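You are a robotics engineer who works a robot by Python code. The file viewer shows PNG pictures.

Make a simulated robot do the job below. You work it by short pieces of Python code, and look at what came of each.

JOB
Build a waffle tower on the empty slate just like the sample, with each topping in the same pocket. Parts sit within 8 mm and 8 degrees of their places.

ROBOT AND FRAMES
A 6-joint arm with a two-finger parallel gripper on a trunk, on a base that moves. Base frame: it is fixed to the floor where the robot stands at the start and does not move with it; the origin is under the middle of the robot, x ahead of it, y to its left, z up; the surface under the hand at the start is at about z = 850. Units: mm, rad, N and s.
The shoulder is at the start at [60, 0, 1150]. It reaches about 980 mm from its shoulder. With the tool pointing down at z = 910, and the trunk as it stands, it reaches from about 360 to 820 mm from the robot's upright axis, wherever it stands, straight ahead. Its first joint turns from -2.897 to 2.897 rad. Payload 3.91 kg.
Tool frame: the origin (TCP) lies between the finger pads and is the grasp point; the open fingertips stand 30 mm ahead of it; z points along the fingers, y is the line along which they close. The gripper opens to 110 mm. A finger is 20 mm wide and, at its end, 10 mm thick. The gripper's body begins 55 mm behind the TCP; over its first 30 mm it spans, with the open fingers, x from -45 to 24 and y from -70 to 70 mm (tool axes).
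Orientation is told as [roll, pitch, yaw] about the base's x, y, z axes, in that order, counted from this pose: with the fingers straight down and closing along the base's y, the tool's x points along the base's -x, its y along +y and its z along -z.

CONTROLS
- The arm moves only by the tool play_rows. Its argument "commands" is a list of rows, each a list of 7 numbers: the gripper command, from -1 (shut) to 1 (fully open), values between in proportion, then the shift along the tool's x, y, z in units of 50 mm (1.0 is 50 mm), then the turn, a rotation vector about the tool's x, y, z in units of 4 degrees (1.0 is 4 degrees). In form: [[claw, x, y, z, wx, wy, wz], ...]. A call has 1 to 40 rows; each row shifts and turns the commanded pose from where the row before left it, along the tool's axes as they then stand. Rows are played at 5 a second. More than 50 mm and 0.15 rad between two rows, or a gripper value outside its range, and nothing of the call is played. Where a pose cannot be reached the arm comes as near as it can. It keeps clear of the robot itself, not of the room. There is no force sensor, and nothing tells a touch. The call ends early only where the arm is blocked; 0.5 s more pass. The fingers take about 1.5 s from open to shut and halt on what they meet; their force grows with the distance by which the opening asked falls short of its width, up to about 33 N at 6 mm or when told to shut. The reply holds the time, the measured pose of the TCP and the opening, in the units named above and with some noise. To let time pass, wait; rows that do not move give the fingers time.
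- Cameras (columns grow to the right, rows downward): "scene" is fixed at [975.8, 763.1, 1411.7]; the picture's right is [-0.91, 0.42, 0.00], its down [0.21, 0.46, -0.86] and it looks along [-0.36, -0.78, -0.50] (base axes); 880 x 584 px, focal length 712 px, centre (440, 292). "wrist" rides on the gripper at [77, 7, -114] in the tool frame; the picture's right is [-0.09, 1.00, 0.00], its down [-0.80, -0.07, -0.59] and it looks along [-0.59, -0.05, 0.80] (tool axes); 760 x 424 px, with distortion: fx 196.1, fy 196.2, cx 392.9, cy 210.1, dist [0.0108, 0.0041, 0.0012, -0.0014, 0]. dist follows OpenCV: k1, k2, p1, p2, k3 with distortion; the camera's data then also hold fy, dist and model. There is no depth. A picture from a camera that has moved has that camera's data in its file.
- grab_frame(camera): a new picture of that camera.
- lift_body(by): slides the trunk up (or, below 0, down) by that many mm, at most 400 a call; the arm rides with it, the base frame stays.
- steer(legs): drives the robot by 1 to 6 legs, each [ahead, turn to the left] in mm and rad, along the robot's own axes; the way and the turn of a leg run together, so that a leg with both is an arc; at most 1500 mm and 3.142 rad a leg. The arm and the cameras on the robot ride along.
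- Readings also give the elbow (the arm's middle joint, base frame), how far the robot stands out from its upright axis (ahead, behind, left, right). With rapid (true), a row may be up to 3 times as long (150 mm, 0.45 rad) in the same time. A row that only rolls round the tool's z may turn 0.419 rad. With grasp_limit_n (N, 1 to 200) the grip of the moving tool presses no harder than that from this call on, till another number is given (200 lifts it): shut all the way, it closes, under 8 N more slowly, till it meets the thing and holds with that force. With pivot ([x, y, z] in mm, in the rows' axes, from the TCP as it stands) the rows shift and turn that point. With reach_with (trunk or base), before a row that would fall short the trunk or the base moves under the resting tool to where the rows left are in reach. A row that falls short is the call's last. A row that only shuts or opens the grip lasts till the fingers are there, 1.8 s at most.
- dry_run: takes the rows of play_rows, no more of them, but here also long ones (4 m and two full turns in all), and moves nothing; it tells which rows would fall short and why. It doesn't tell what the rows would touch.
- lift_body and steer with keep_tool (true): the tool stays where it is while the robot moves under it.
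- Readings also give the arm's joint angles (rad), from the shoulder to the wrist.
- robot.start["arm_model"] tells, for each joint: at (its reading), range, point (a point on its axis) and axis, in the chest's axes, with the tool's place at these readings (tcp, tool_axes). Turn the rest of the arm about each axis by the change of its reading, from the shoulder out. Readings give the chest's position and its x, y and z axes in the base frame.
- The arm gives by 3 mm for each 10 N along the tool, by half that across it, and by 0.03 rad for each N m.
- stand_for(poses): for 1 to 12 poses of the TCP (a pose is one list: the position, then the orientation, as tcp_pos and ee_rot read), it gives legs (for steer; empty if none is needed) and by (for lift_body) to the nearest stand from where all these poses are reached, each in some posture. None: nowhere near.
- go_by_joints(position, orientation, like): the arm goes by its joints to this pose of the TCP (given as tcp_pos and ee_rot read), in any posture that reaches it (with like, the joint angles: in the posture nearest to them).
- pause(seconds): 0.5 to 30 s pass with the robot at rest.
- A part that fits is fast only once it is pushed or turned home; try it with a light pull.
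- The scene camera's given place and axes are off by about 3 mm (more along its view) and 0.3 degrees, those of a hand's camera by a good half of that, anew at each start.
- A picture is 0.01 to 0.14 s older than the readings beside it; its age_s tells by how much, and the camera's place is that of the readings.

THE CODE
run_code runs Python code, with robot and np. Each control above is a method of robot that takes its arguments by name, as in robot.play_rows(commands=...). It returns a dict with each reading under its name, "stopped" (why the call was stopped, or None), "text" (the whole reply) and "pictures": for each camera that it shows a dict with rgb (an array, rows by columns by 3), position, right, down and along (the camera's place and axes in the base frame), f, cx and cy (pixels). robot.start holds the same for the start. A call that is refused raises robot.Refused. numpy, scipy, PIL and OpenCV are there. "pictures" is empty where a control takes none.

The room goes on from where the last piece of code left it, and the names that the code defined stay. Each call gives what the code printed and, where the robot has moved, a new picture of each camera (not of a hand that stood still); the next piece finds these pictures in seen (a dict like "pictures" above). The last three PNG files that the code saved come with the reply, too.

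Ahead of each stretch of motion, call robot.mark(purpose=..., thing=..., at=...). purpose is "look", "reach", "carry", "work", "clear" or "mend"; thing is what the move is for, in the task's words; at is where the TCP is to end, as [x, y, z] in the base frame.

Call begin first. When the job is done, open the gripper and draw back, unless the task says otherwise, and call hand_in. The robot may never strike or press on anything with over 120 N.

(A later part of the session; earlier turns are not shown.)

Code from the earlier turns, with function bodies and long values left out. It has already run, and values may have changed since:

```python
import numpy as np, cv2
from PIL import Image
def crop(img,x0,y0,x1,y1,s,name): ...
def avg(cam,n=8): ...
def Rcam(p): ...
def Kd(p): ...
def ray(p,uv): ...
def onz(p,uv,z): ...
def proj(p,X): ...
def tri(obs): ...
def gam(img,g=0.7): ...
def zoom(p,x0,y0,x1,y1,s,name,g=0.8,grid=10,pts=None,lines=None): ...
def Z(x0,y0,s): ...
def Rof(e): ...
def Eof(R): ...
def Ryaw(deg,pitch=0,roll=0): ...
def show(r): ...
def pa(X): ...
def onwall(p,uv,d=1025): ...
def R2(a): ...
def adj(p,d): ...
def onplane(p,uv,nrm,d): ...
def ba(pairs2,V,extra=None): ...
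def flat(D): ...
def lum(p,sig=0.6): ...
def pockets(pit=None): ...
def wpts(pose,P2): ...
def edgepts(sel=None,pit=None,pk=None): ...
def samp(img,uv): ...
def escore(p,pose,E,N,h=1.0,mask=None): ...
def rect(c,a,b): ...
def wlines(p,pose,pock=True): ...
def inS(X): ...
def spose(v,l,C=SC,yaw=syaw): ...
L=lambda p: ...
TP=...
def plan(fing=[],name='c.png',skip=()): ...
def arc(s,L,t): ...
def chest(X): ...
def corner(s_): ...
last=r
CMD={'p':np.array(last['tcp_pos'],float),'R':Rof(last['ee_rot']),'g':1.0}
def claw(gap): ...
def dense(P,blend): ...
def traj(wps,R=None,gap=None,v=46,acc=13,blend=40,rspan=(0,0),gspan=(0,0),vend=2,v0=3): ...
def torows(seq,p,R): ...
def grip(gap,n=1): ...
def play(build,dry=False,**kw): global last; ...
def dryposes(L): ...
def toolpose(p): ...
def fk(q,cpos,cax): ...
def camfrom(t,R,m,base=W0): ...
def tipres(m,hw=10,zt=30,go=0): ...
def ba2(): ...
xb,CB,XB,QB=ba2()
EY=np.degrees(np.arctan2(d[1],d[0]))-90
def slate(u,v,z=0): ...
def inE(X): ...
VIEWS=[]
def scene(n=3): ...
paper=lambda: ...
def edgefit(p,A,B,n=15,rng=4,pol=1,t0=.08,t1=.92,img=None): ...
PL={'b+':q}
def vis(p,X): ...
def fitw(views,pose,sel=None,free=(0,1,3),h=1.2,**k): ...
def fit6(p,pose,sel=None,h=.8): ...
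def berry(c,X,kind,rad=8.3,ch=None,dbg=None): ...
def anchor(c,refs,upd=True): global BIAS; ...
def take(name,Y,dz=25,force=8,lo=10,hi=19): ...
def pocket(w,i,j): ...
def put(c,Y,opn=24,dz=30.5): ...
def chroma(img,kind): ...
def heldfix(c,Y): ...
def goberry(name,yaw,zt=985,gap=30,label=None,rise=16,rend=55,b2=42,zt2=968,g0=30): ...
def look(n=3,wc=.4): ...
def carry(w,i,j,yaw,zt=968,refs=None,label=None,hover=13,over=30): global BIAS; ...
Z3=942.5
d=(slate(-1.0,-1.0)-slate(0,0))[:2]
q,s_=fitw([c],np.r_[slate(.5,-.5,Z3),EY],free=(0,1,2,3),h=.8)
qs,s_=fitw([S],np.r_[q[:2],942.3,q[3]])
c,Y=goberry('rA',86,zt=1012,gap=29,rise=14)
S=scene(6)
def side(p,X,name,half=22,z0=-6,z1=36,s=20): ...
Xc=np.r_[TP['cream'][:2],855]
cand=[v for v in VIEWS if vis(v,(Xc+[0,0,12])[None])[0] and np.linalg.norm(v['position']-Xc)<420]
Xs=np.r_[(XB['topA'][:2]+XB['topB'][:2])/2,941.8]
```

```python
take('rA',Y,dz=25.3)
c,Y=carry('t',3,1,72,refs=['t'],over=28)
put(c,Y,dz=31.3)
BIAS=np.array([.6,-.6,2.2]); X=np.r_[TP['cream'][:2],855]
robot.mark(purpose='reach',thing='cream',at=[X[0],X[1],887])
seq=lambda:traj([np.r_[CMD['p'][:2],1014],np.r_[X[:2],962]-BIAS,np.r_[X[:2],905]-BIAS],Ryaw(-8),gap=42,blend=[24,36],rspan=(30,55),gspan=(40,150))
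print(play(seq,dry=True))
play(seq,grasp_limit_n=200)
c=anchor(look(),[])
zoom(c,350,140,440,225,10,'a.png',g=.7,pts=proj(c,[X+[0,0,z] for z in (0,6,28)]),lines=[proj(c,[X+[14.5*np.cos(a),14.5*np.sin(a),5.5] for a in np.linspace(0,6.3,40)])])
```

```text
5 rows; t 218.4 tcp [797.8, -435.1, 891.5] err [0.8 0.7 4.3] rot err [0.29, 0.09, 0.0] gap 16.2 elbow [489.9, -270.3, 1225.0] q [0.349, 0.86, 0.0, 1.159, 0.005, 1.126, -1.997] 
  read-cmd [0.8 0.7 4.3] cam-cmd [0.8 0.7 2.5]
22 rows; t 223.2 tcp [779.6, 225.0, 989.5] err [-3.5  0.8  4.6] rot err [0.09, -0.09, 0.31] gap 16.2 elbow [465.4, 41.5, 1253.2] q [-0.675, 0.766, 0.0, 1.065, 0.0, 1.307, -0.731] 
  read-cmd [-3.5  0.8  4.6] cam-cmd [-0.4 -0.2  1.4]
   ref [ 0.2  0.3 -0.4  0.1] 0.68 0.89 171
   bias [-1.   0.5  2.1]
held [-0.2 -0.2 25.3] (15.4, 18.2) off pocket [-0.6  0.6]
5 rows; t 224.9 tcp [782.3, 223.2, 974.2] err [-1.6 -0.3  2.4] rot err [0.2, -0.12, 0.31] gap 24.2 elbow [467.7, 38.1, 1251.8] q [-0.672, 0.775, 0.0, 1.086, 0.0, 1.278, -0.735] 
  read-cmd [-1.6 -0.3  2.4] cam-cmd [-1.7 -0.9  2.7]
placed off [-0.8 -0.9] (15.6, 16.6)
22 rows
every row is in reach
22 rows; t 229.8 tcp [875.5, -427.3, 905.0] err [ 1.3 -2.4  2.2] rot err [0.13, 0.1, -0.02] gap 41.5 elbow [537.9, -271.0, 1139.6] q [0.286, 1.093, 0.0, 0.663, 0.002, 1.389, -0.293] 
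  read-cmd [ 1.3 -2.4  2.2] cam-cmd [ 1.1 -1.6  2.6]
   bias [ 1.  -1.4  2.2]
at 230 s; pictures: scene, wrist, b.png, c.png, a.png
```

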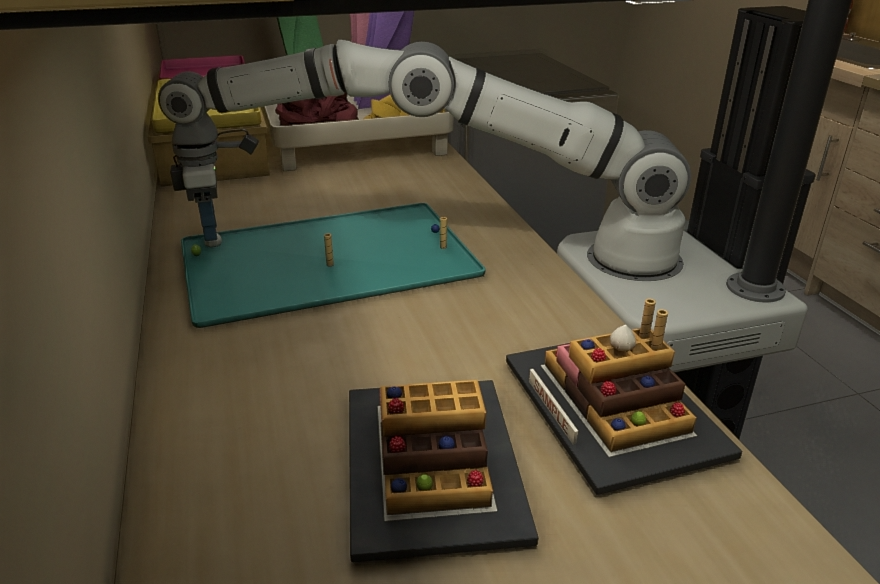

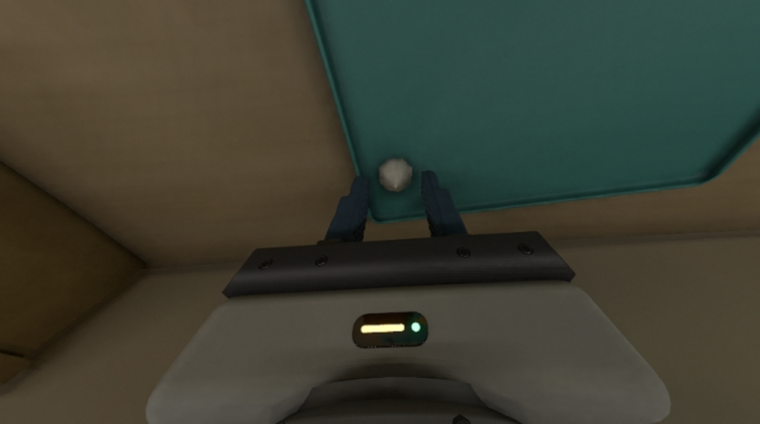

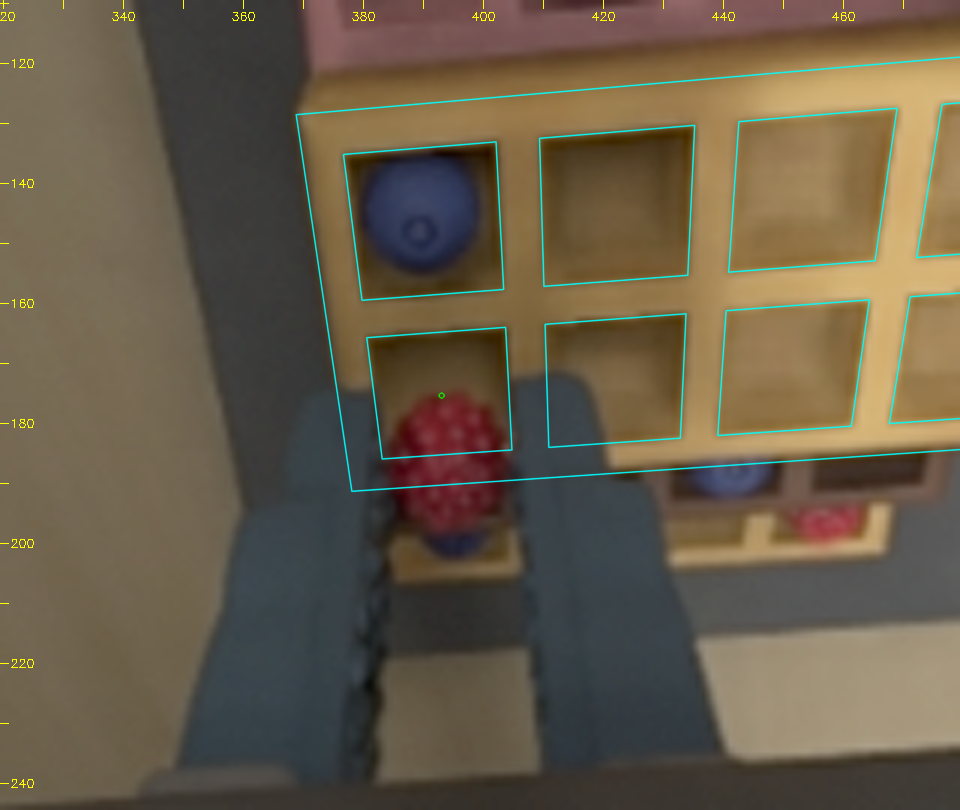

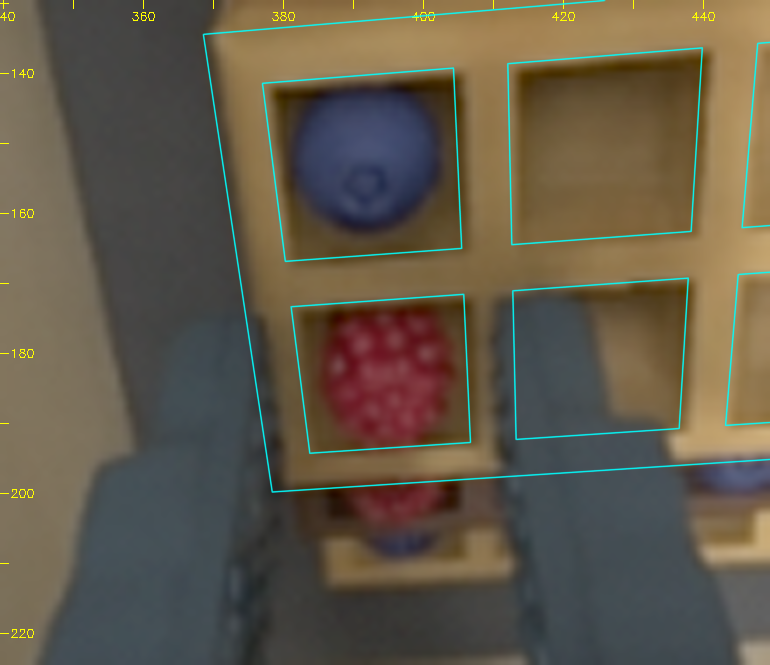

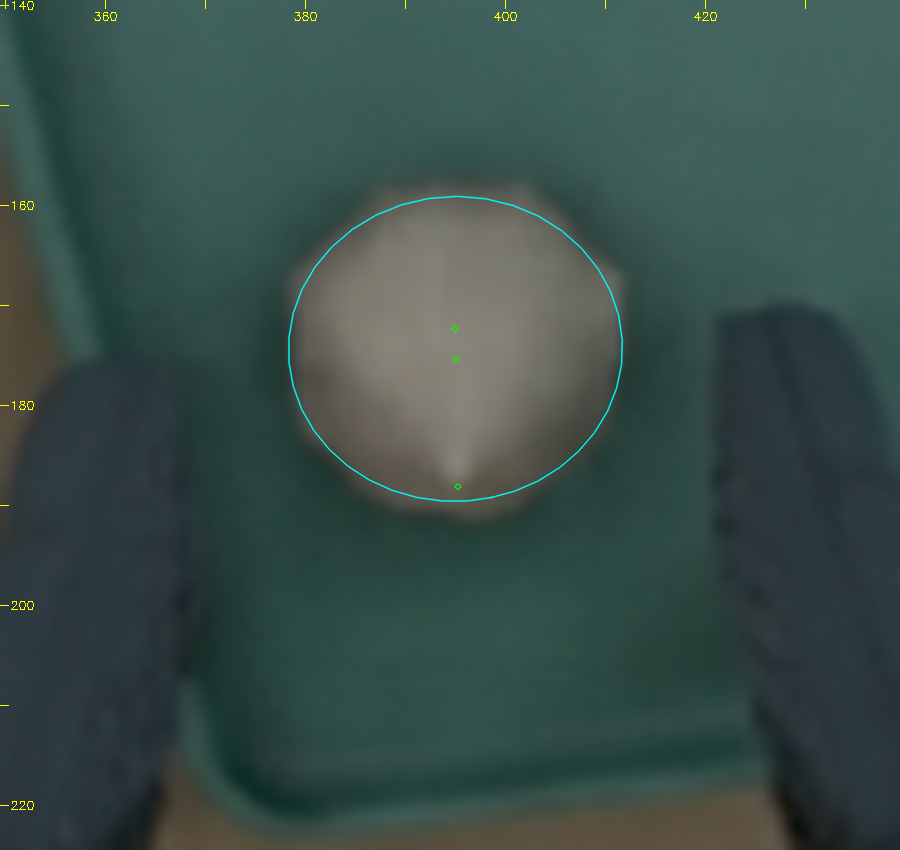

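```python
print('rim',onz(c,[(359.5,172),(357,160)],857)-X)
play(lambda:traj([np.r_[X[:2]+[0,.4],886.8]-BIAS],gap=36.5,v=5,acc=4,gspan=(0,15)),grasp_limit_n=200)
c=look(wc=.6)
zoom(c,350,140,440,225,8,'a.png',g=.7,lines=[proj(c,[X+[14.5*np.cos(a),14.5*np.sin(a),5.5] for a in np.linspace(0,6.3,40)])])
play(lambda:grip(0,2),grasp_limit_n=8)
c=look(wc=.6); cg=c
zoom(c,350,140,440,225,8,'b.png',g=.7,lines=[proj(c,[X+[14.5*np.cos(a),14.5*np.sin(a),5.5] for a in np.linspace(0,6.3,40)])])
```

```text
rim [[ -8.3 -30.1   2. ]
 [-19.2 -28.6   2. ]]
5 rows; t 231.2 tcp [874.8, -423.5, 885.7] err [0.9 0.2 1.1] rot err [0.13, 0.1, -0.02] gap 36.7 elbow [540.1, -268.6, 1139.0] q [0.283, 1.096, 0.0, 0.705, 0.0, 1.344, -0.29] 
  read-cmd [0.9 0.2 1.1] cam-cmd [0.6 0.2 1.4]
2 rows; t 232.5 tcp [874.6, -423.8, 886.8] err [ 0.7 -0.1  2.2] rot err [0.13, 0.1, -0.02] gap 27.3 elbow [539.8, -271.7, 1141.1] q [0.284, 1.096, 0.0, 0.705, 0.0, 1.346, -0.291] 
  read-cmd [ 0.7 -0.1  2.2] cam-cmd [1.9 0.1 1.7]
at 233 s; pictures: scene, wrist, a.png, b.png
```

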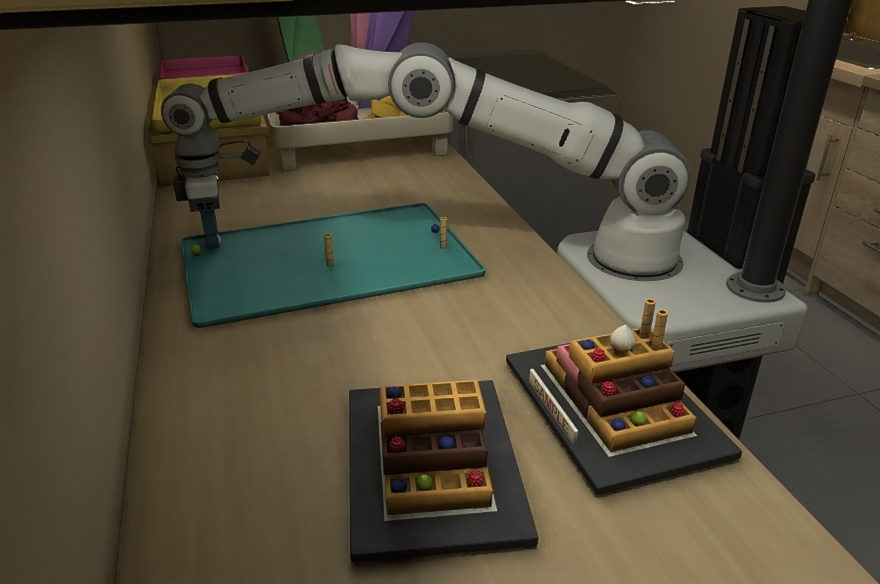

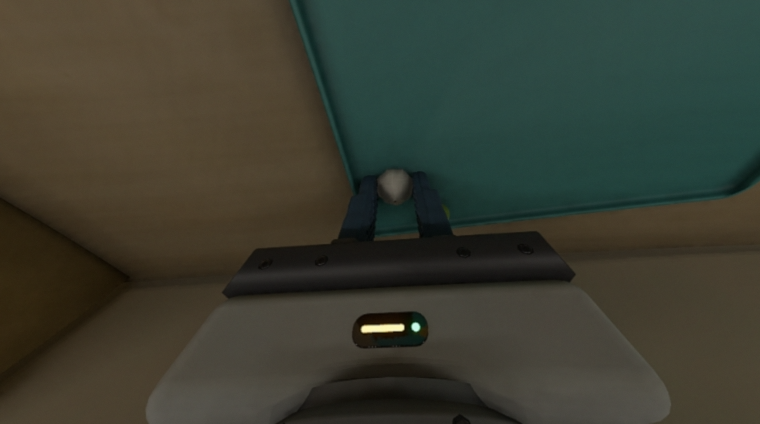

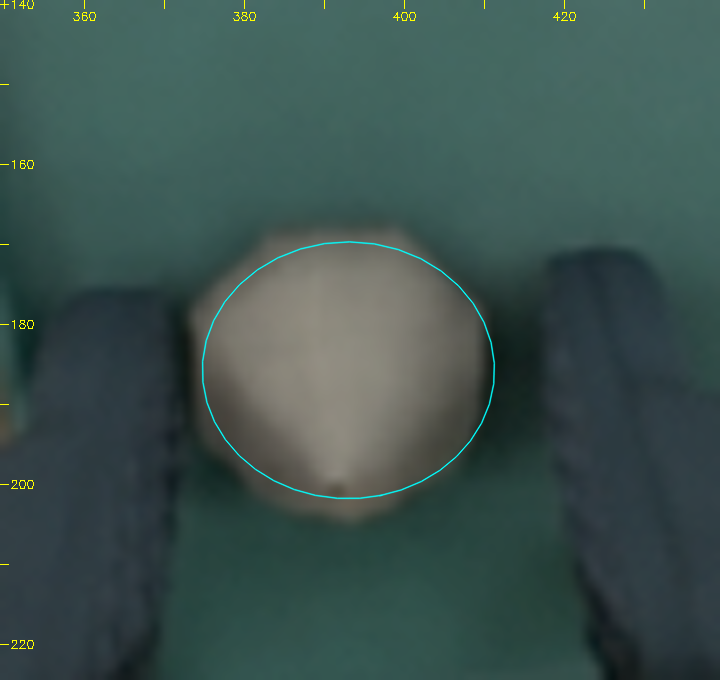

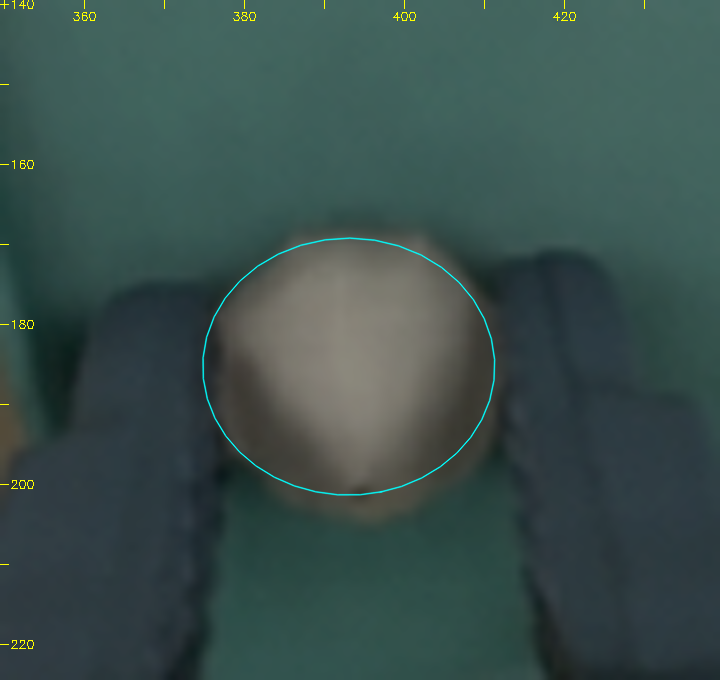

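```python
Xt=PL['t'][:3].copy(); T=Xt+[0,0,31.6]
robot.mark(purpose='carry',thing='cream',at=T.tolist())
g0=last['finger_gap']
play(lambda:traj([CMD['p']+[-2,2,16]],v=10,acc=7))
c=look(wc=.6)
def shift(a,b,box=(380,170,408,204)):
    f=lambda p:(lambda g:(g-g.mean())/g.std())(p['rgb'].astype(np.float32)[...,0])
    x0,y0,x1,y1=box; A=cv2.resize(f(a)[y0-5:y1+5,x0-3:x1+3],None,fx=4,fy=4); B=cv2.resize(f(b)[y0-12:y1+12,x0-10:x1+10],None,fx=4,fy=4)
    m=cv2.matchTemplate(B,A,cv2.TM_CCOEFF_NORMED); j=np.unravel_index(m.argmax(),m.shape); return (j[1]/4-7,j[0]/4-7,round(float(m.max()),2))
sh=shift(cg,c); print(sh)
zoom(c,350,140,440,225,8,'c.png',g=.7)
assert abs(last['finger_gap']-g0)<.8 and abs(sh[1])<1.2
BIAS=np.array([-.8,0,2.2])
play(lambda:traj([np.r_[CMD['p'][:2]+[-4,4],958],T+[0,0,40]-BIAS,T+[0,0,13]-BIAS],Ryaw(-18),blend=[40,24],rspan=(25,20),v=42,acc=10))
c=anchor(look(),[PL['t']]); print(shift(cg,c))
H=c['t']+c['R']@[0,0,26.3]; print((H-Xt)[:2])
zoom(c,320,110,480,245,6,'b.png',g=.7,lines=wlines(c,PL['t'])+[proj(c,[H+[14.5*np.cos(a),14.5*np.sin(a),0] for a in np.linspace(0,6.3,40)])])
S=scene(); zoom(S,370,330,500,440,8,'a.png',g=.7)
```

```text
3 rows; t 233.5 tcp [872.7, -421.2, 903.5] err [0.8 0.5 2.9] rot err [0.13, 0.1, -0.02] gap 27.3 elbow [537.0, -268.1, 1149.7] q [0.283, 1.072, 0.0, 0.71, 0.0, 1.365, -0.29] 
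  read-cmd [0.8 0.5 2.9] cam-cmd [ 0.5 -0.4  1.5]
(np.float64(-0.25), np.float64(-1.0), 0.99)
23 rows; t 238.4 tcp [743.0, 223.5, 987.7] err [-1.3 -0.5  2.7] rot err [0.07, 0.04, 0.58] gap 27.3 elbow [438.5, 31.9, 1279.1] q [-0.703, 0.668, 0.0, 1.243, 0.003, 1.23, 0.862] 
  read-cmd [-1.3 -0.5  2.7] cam-cmd [-1.8  0.2  2.4]
   ref [ 1.  -0.2 -0.7  0.1] 0.59 0.77 173
   bias [-0.5 -0.2  1.8]
(np.float64(0.25), np.float64(-3.25), 0.58)
[ 0.3 -0.2]
at 238 s; pictures: scene, wrist, c.png, b.png, a.png
```

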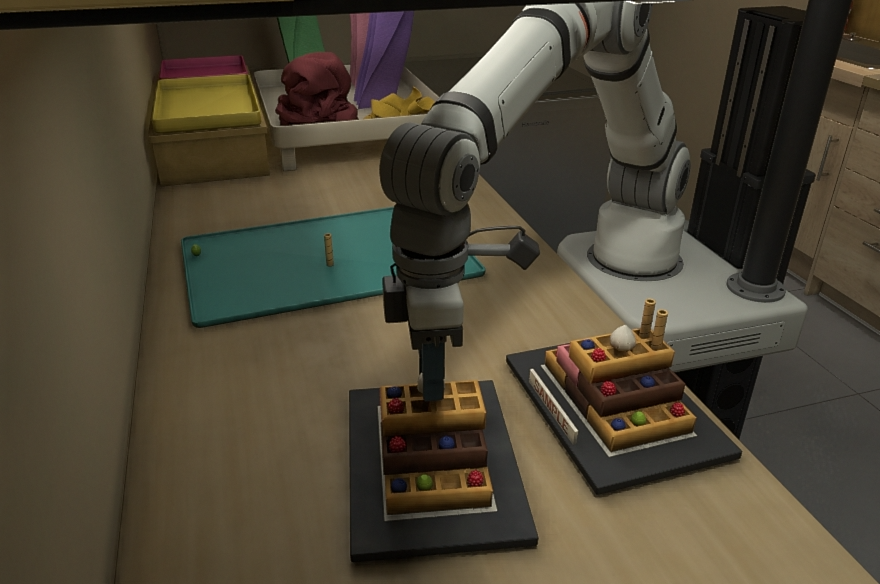

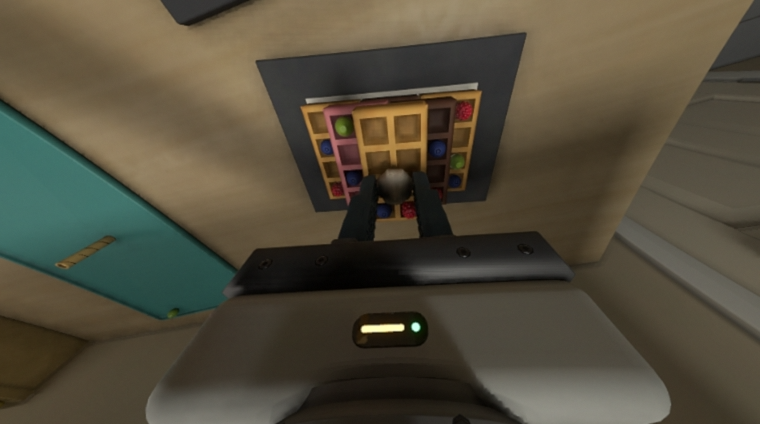

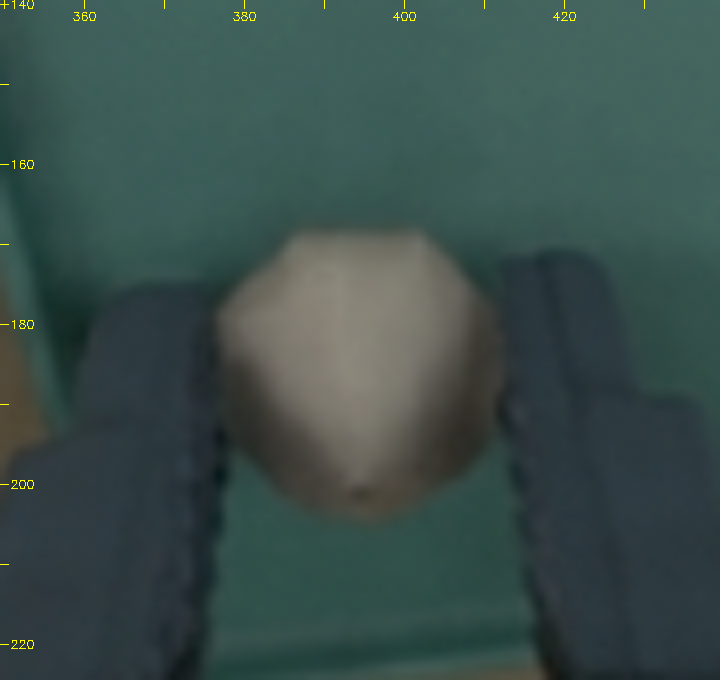

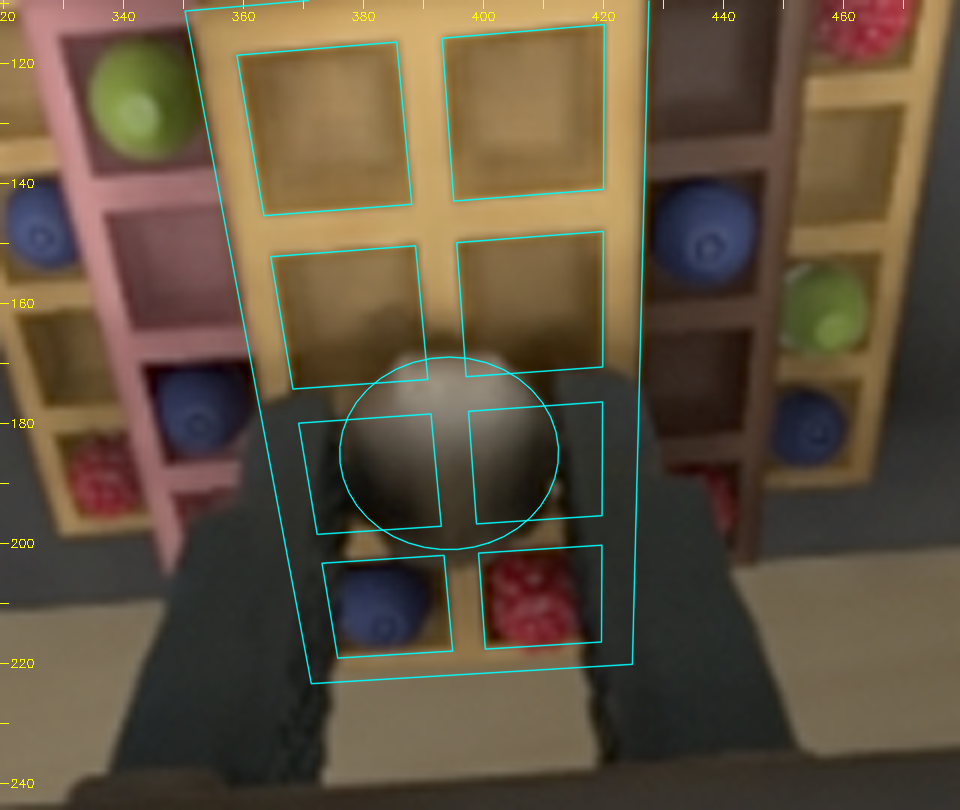

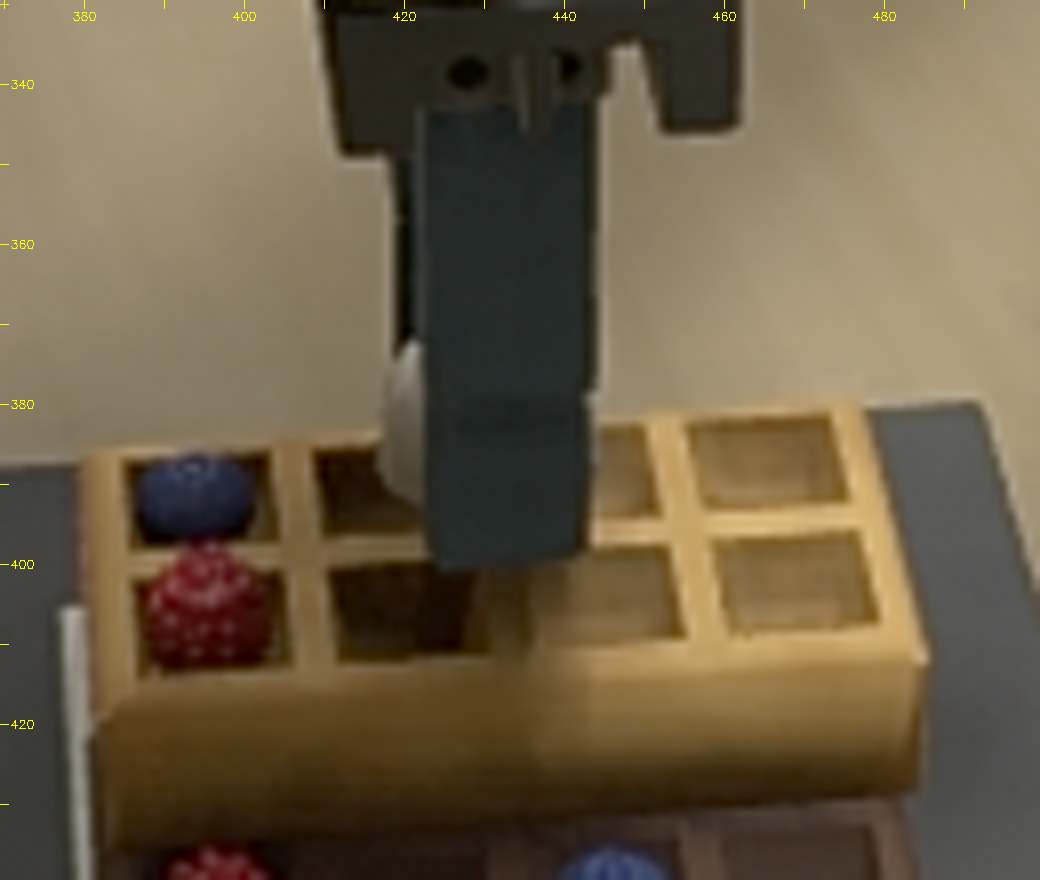

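```python
d=(Xt-H)[:2]
play(lambda:traj([np.r_[CMD['p'][:2]+d*.5,Xt[2]+31.4-1.9]],v=6,acc=5)+grip(38,2))
c=anchor(look(wc=.6),[PL['t']])
zoom(c,340,130,450,235,8,'b.png',g=.7,lines=wlines(c,PL['t'])+[proj(c,[Xt+[14.5*np.cos(a),14.5*np.sin(a),5.5] for a in np.linspace(0,6.3,40)])])
assert last['finger_gap']>35
def gowafer(name,yaw,zt,rise,g0):
    X=TP[name]; robot.mark(purpose='reach',thing='wafer roll',at=[X[0],X[1],919.5])
    play(lambda:traj([np.r_[CMD['p'][:2],zt],np.r_[X[:2],990]-BIAS,np.r_[X[:2],944]-BIAS],Ryaw(yaw),gap=28,blend=[zt-CMD['p'][2]-rise,36],rspan=(g0,45),gspan=(g0,100)),grasp_limit_n=200)
    return anchor(look(),[])
BIAS=np.array([.3,-1.,2.2])
c=gowafer('wA',-18,1025,28,70)
def circ(X,r,R=np.eye(3),a0=0,a1=6.2832,n=40): return np.array([X+R@[r*np.cos(a),r*np.sin(a),0] for a in np.linspace(a0,a1,n)])
X=TP['wA']
zoom(c,360,130,430,210,12,'a.png',g=.7,lines=[proj(c,circ(X,6)),proj(c,circ(X-[0,0,54.5],6))])
S=scene(); zoom(S,370,340,500,440,8,'c.png',g=.7)
```

```text
5 rows; t 239.9 tcp [742.2, 224.1, 974.2] err [-2.   0.   2.1] rot err [0.38, 0.06, 0.07] gap 37.4 elbow [435.7, 33.5, 1279.7] q [-0.703, 0.677, 0.0, 1.264, 0.003, 1.199, 0.873] 
  read-cmd [-2.   0.   2.1] cam-cmd [-0.7  0.2  1.8]
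   ref [-0.1 -0.3 -0.3 -0. ] 0.61 0.87 161
   bias [-0.9 -0.3  1.5]
18 rows; t 244.0 tcp [710.9, -264.1, 945.4] err [-0.2  0.7  3.6] rot err [-0.15, 0.11, 0.3] gap 28.0 elbow [402.0, -176.4, 1332.3] q [0.14, 0.45, 0.0, 1.74, -0.003, 0.953, 0.028] 
  read-cmd [-0.2  0.7  3.6] cam-cmd [-1.  -0.1  1.8]
   bias [-0.3 -0.2  2.4]
at 244 s; pictures: scene, wrist, b.png, a.png, c.png
```

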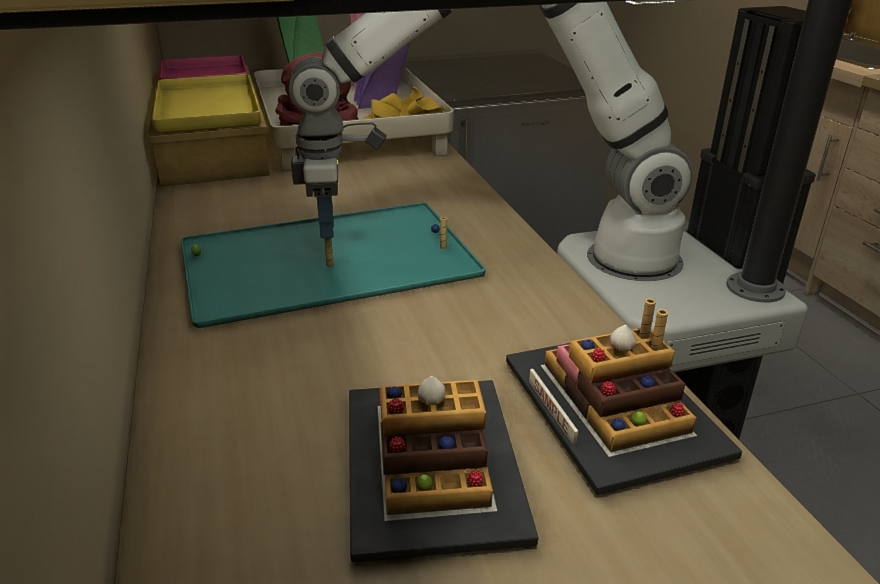

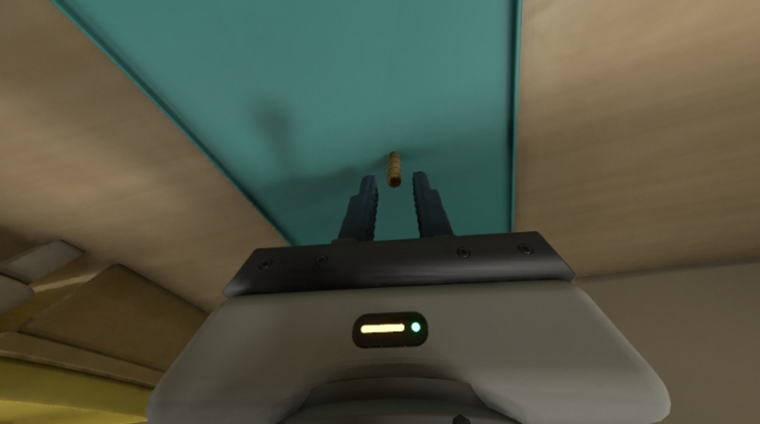

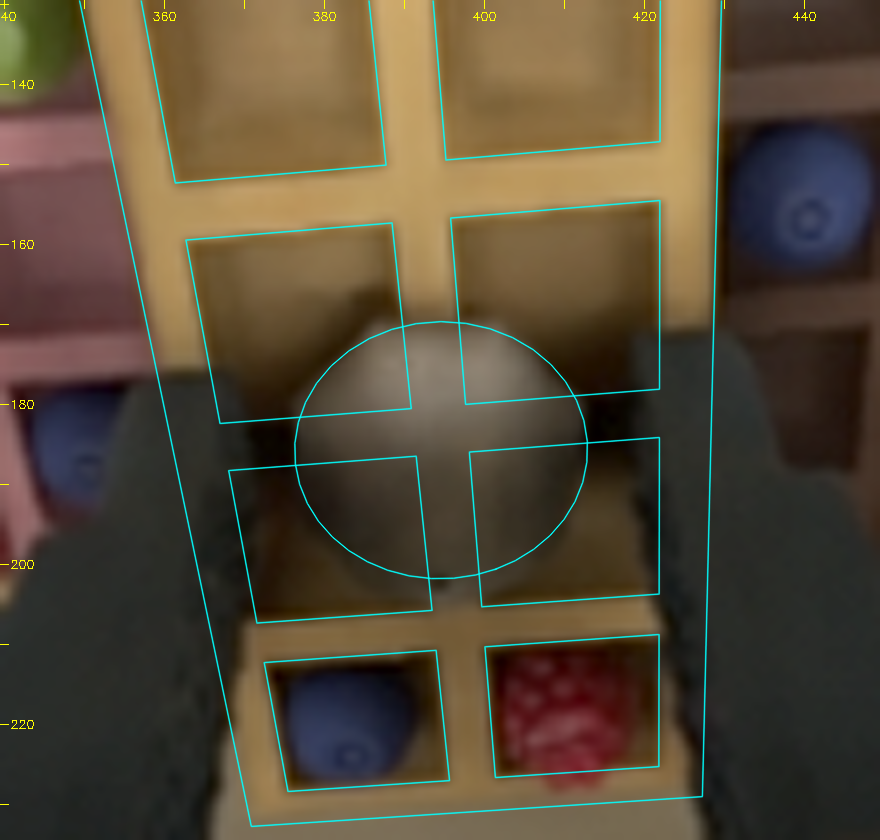

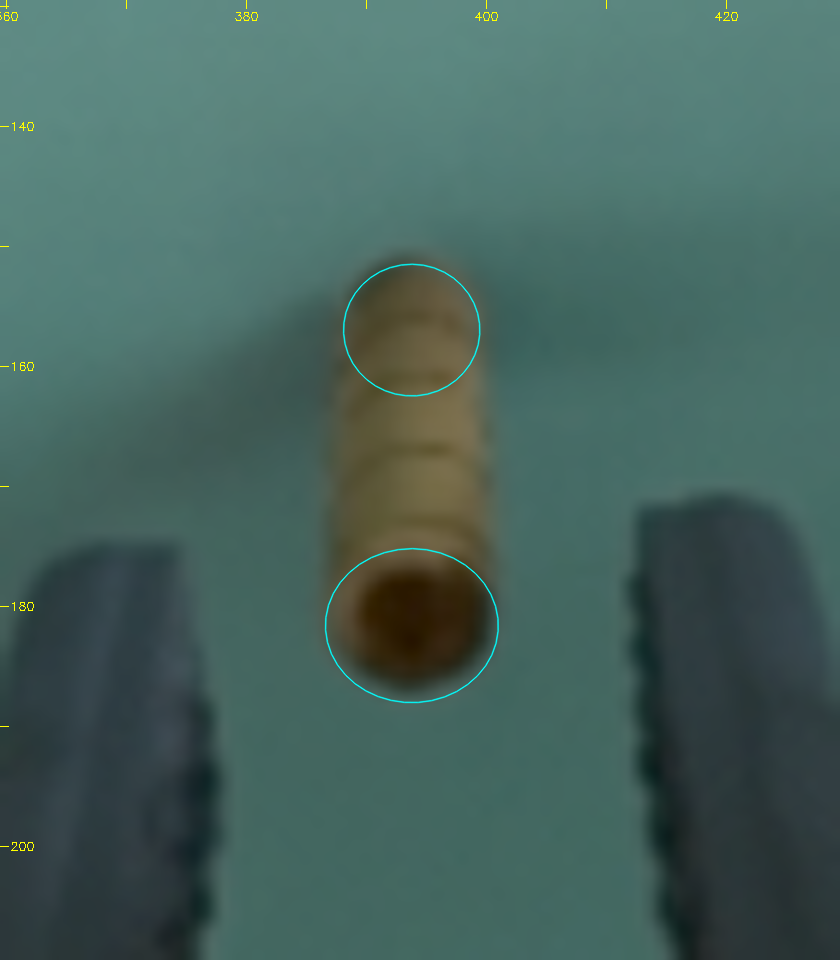

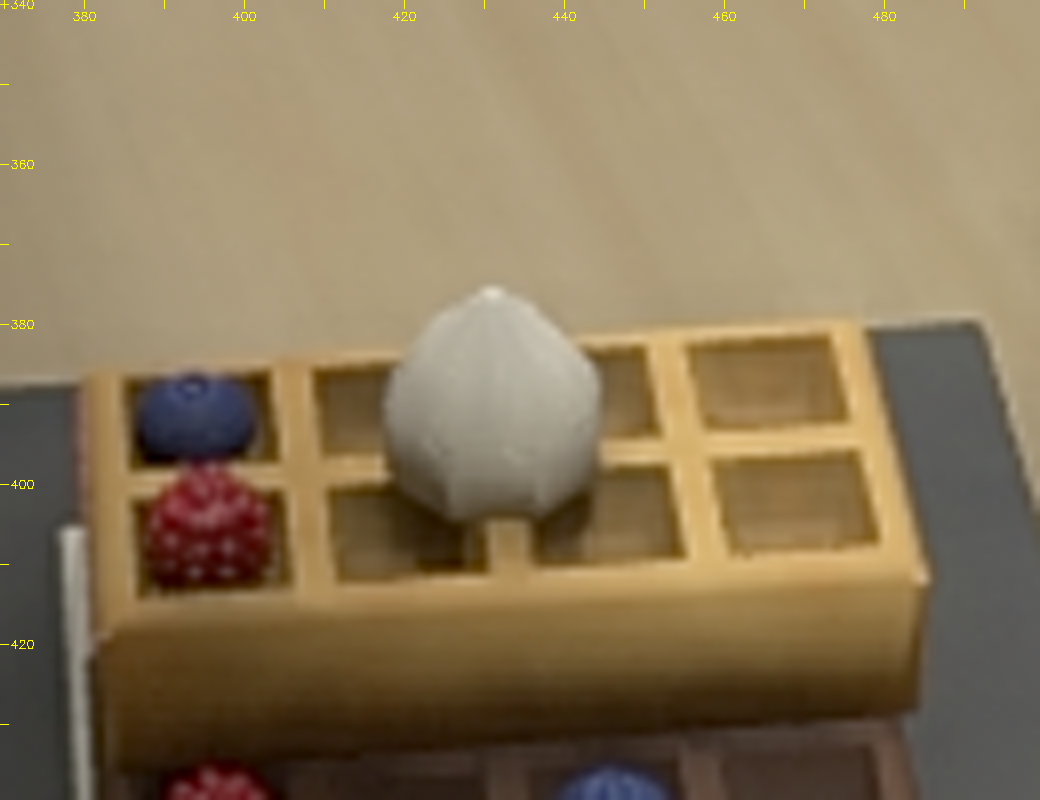

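```python
X=TP['wA']+R2(np.radians(-18))@[-.5,-.2,0]
play(lambda:traj([np.r_[X[:2],919.3]-BIAS],v=10,acc=7)+grip(0,2),grasp_limit_n=8)
c=look(wc=.6); cw=c
def wmodel(c,top,bot,r=6):
    return [proj(c,circ(top,r)),proj(c,circ(bot,r))]
zoom(c,370,150,420,215,14,'a.png',g=.7,lines=wmodel(c,c['t']+c['R']@[0,0,10],c['t']+c['R']@[0,0,64.5]))
zoom(c,370,150,420,215,14,'b.png',g=.5)
```

```text
6 rows; t 246.7 tcp [712.0, -266.6, 920.6] err [ 0.8 -0.9  3.7] rot err [-0.15, 0.11, 0.3] gap 11.3 elbow [410.2, -180.1, 1323.6] q [0.14, 0.485, 0.0, 1.758, -0.003, 0.899, 0.028] 
  read-cmd [ 0.8 -0.9  3.7] cam-cmd [ 1.5 -0.2  1.5]
at 247 s; pictures: scene, wrist, a.png, b.png
```

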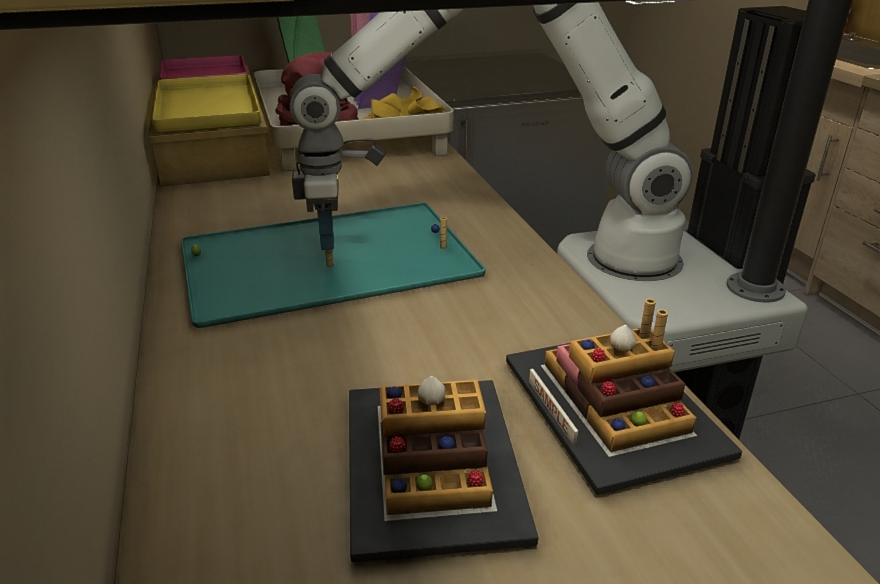

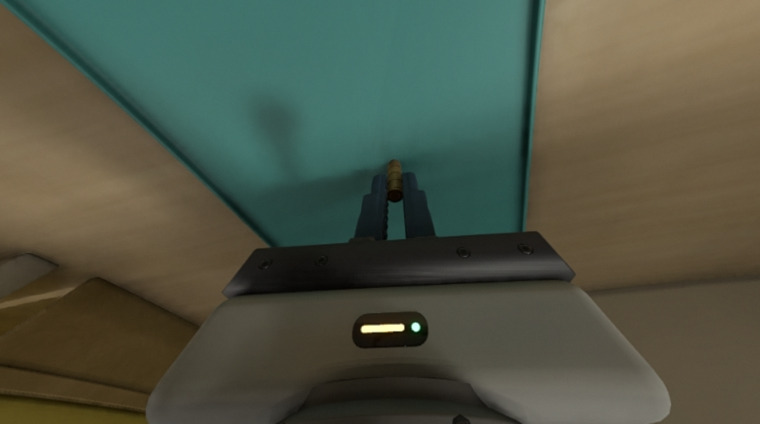

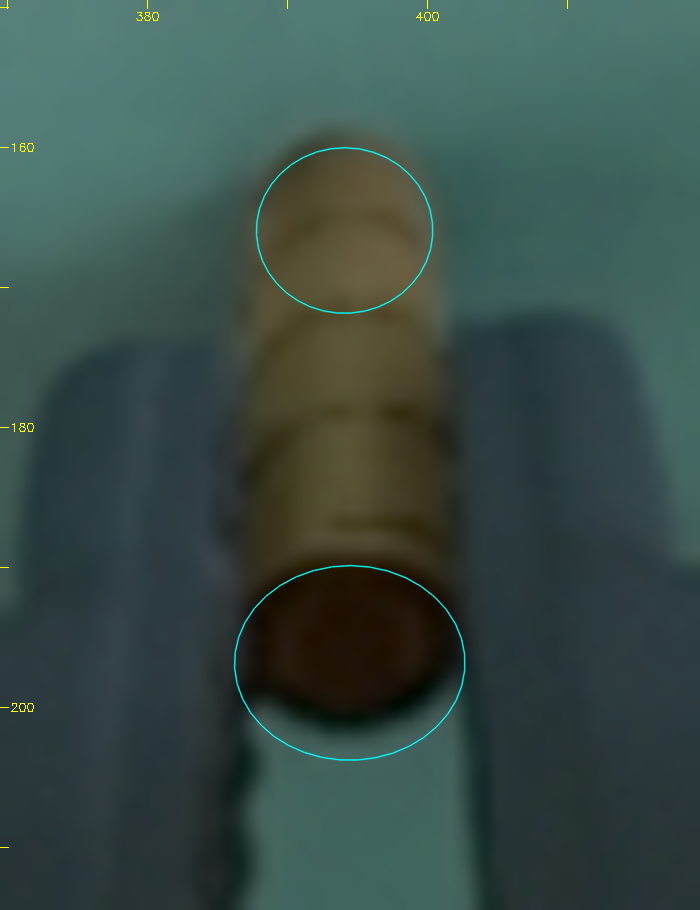

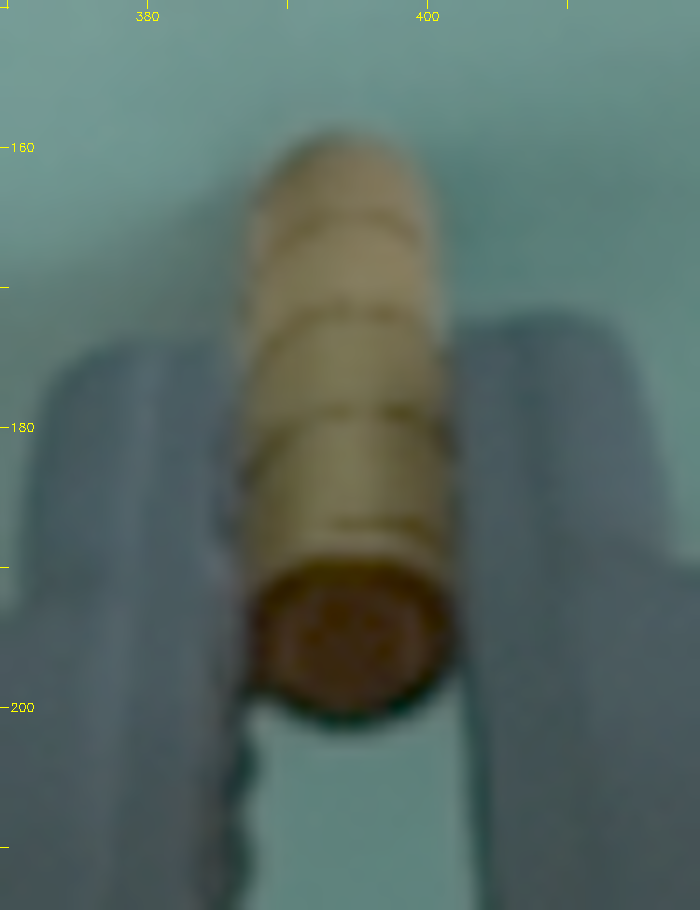

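```python
hw=np.array([1.35,0,64.3])
def carrywafer(ij,yaw,hw):
    global BIAS
    X=pocket('t',*ij); R=Ryaw(yaw); T=X-[0,0,8]-R@hw; BIAS=np.array([-1.,0,2.])
    robot.mark(purpose='carry',thing='wafer roll',at=T.tolist())
    play(lambda:traj([np.r_[CMD['p'][:2],990],T+[0,0,36]-BIAS,T+[0,0,12]-BIAS],R,blend=[48,21],rspan=(30,25),v=42,acc=10))
    return X
def wafercheck(X,hw,name='a.png',sel=None):
    c=look(); q,s_=fitw([c],PL['t'],sel=sel,free=(0,1,2,3),h=.8); d=PL['t'][:3]-q[:3]; print('fit',d,s_,q[3])
    c=dict(c,position=c['position']+d,t=c['t']+d); B=c['t']+c['R']@hw
    print('bottom-pocket (u,v,z)',(B-X)@R2(np.radians(EY)),'bias',c['t']-CMD['p'])
    zoom(c,350,125,440,215,10,name,g=.7,lines=wlines(c,PL['t'])+wmodel(c,c['t']+c['R']@(hw-[0,0,54.5]),B,5.9))
    return c,B
Xp=carrywafer((0,1),-18,hw)
c,B=wafercheck(Xp,hw,sel=[(0,0),(0,1),(1,0)])
zoom(c,350,125,440,215,10,'b.png',g=.7)
S=scene(); zoom(S,420,330,510,430,9,'c.png',g=.7,lines=[proj(S,circ(B,5.9))]+wlines(S,PL['t']))
```

```text
20 rows; t 251.3 tcp [711.8, 247.0, 1011.8] err [-2.3 -0.1  2.9] rot err [0.22, -0.07, 0.18] gap 11.2 elbow [415.3, 34.9, 1293.8] q [-0.761, 0.616, 0.0, 1.269, 0.002, 1.255, 0.927] 
  read-cmd [-2.3 -0.1  2.9] cam-cmd [-1.6  0.4  1.9]
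fit [ 0.1 -0.9 -1.2] 0.69 -17.909949161970427
bottom-pocket (u,v,z) [-0.2 -0.8  2.9] bias [-1.5 -0.8  0.9]
at 251 s; pictures: scene, wrist, a.png, b.png, c.png
```

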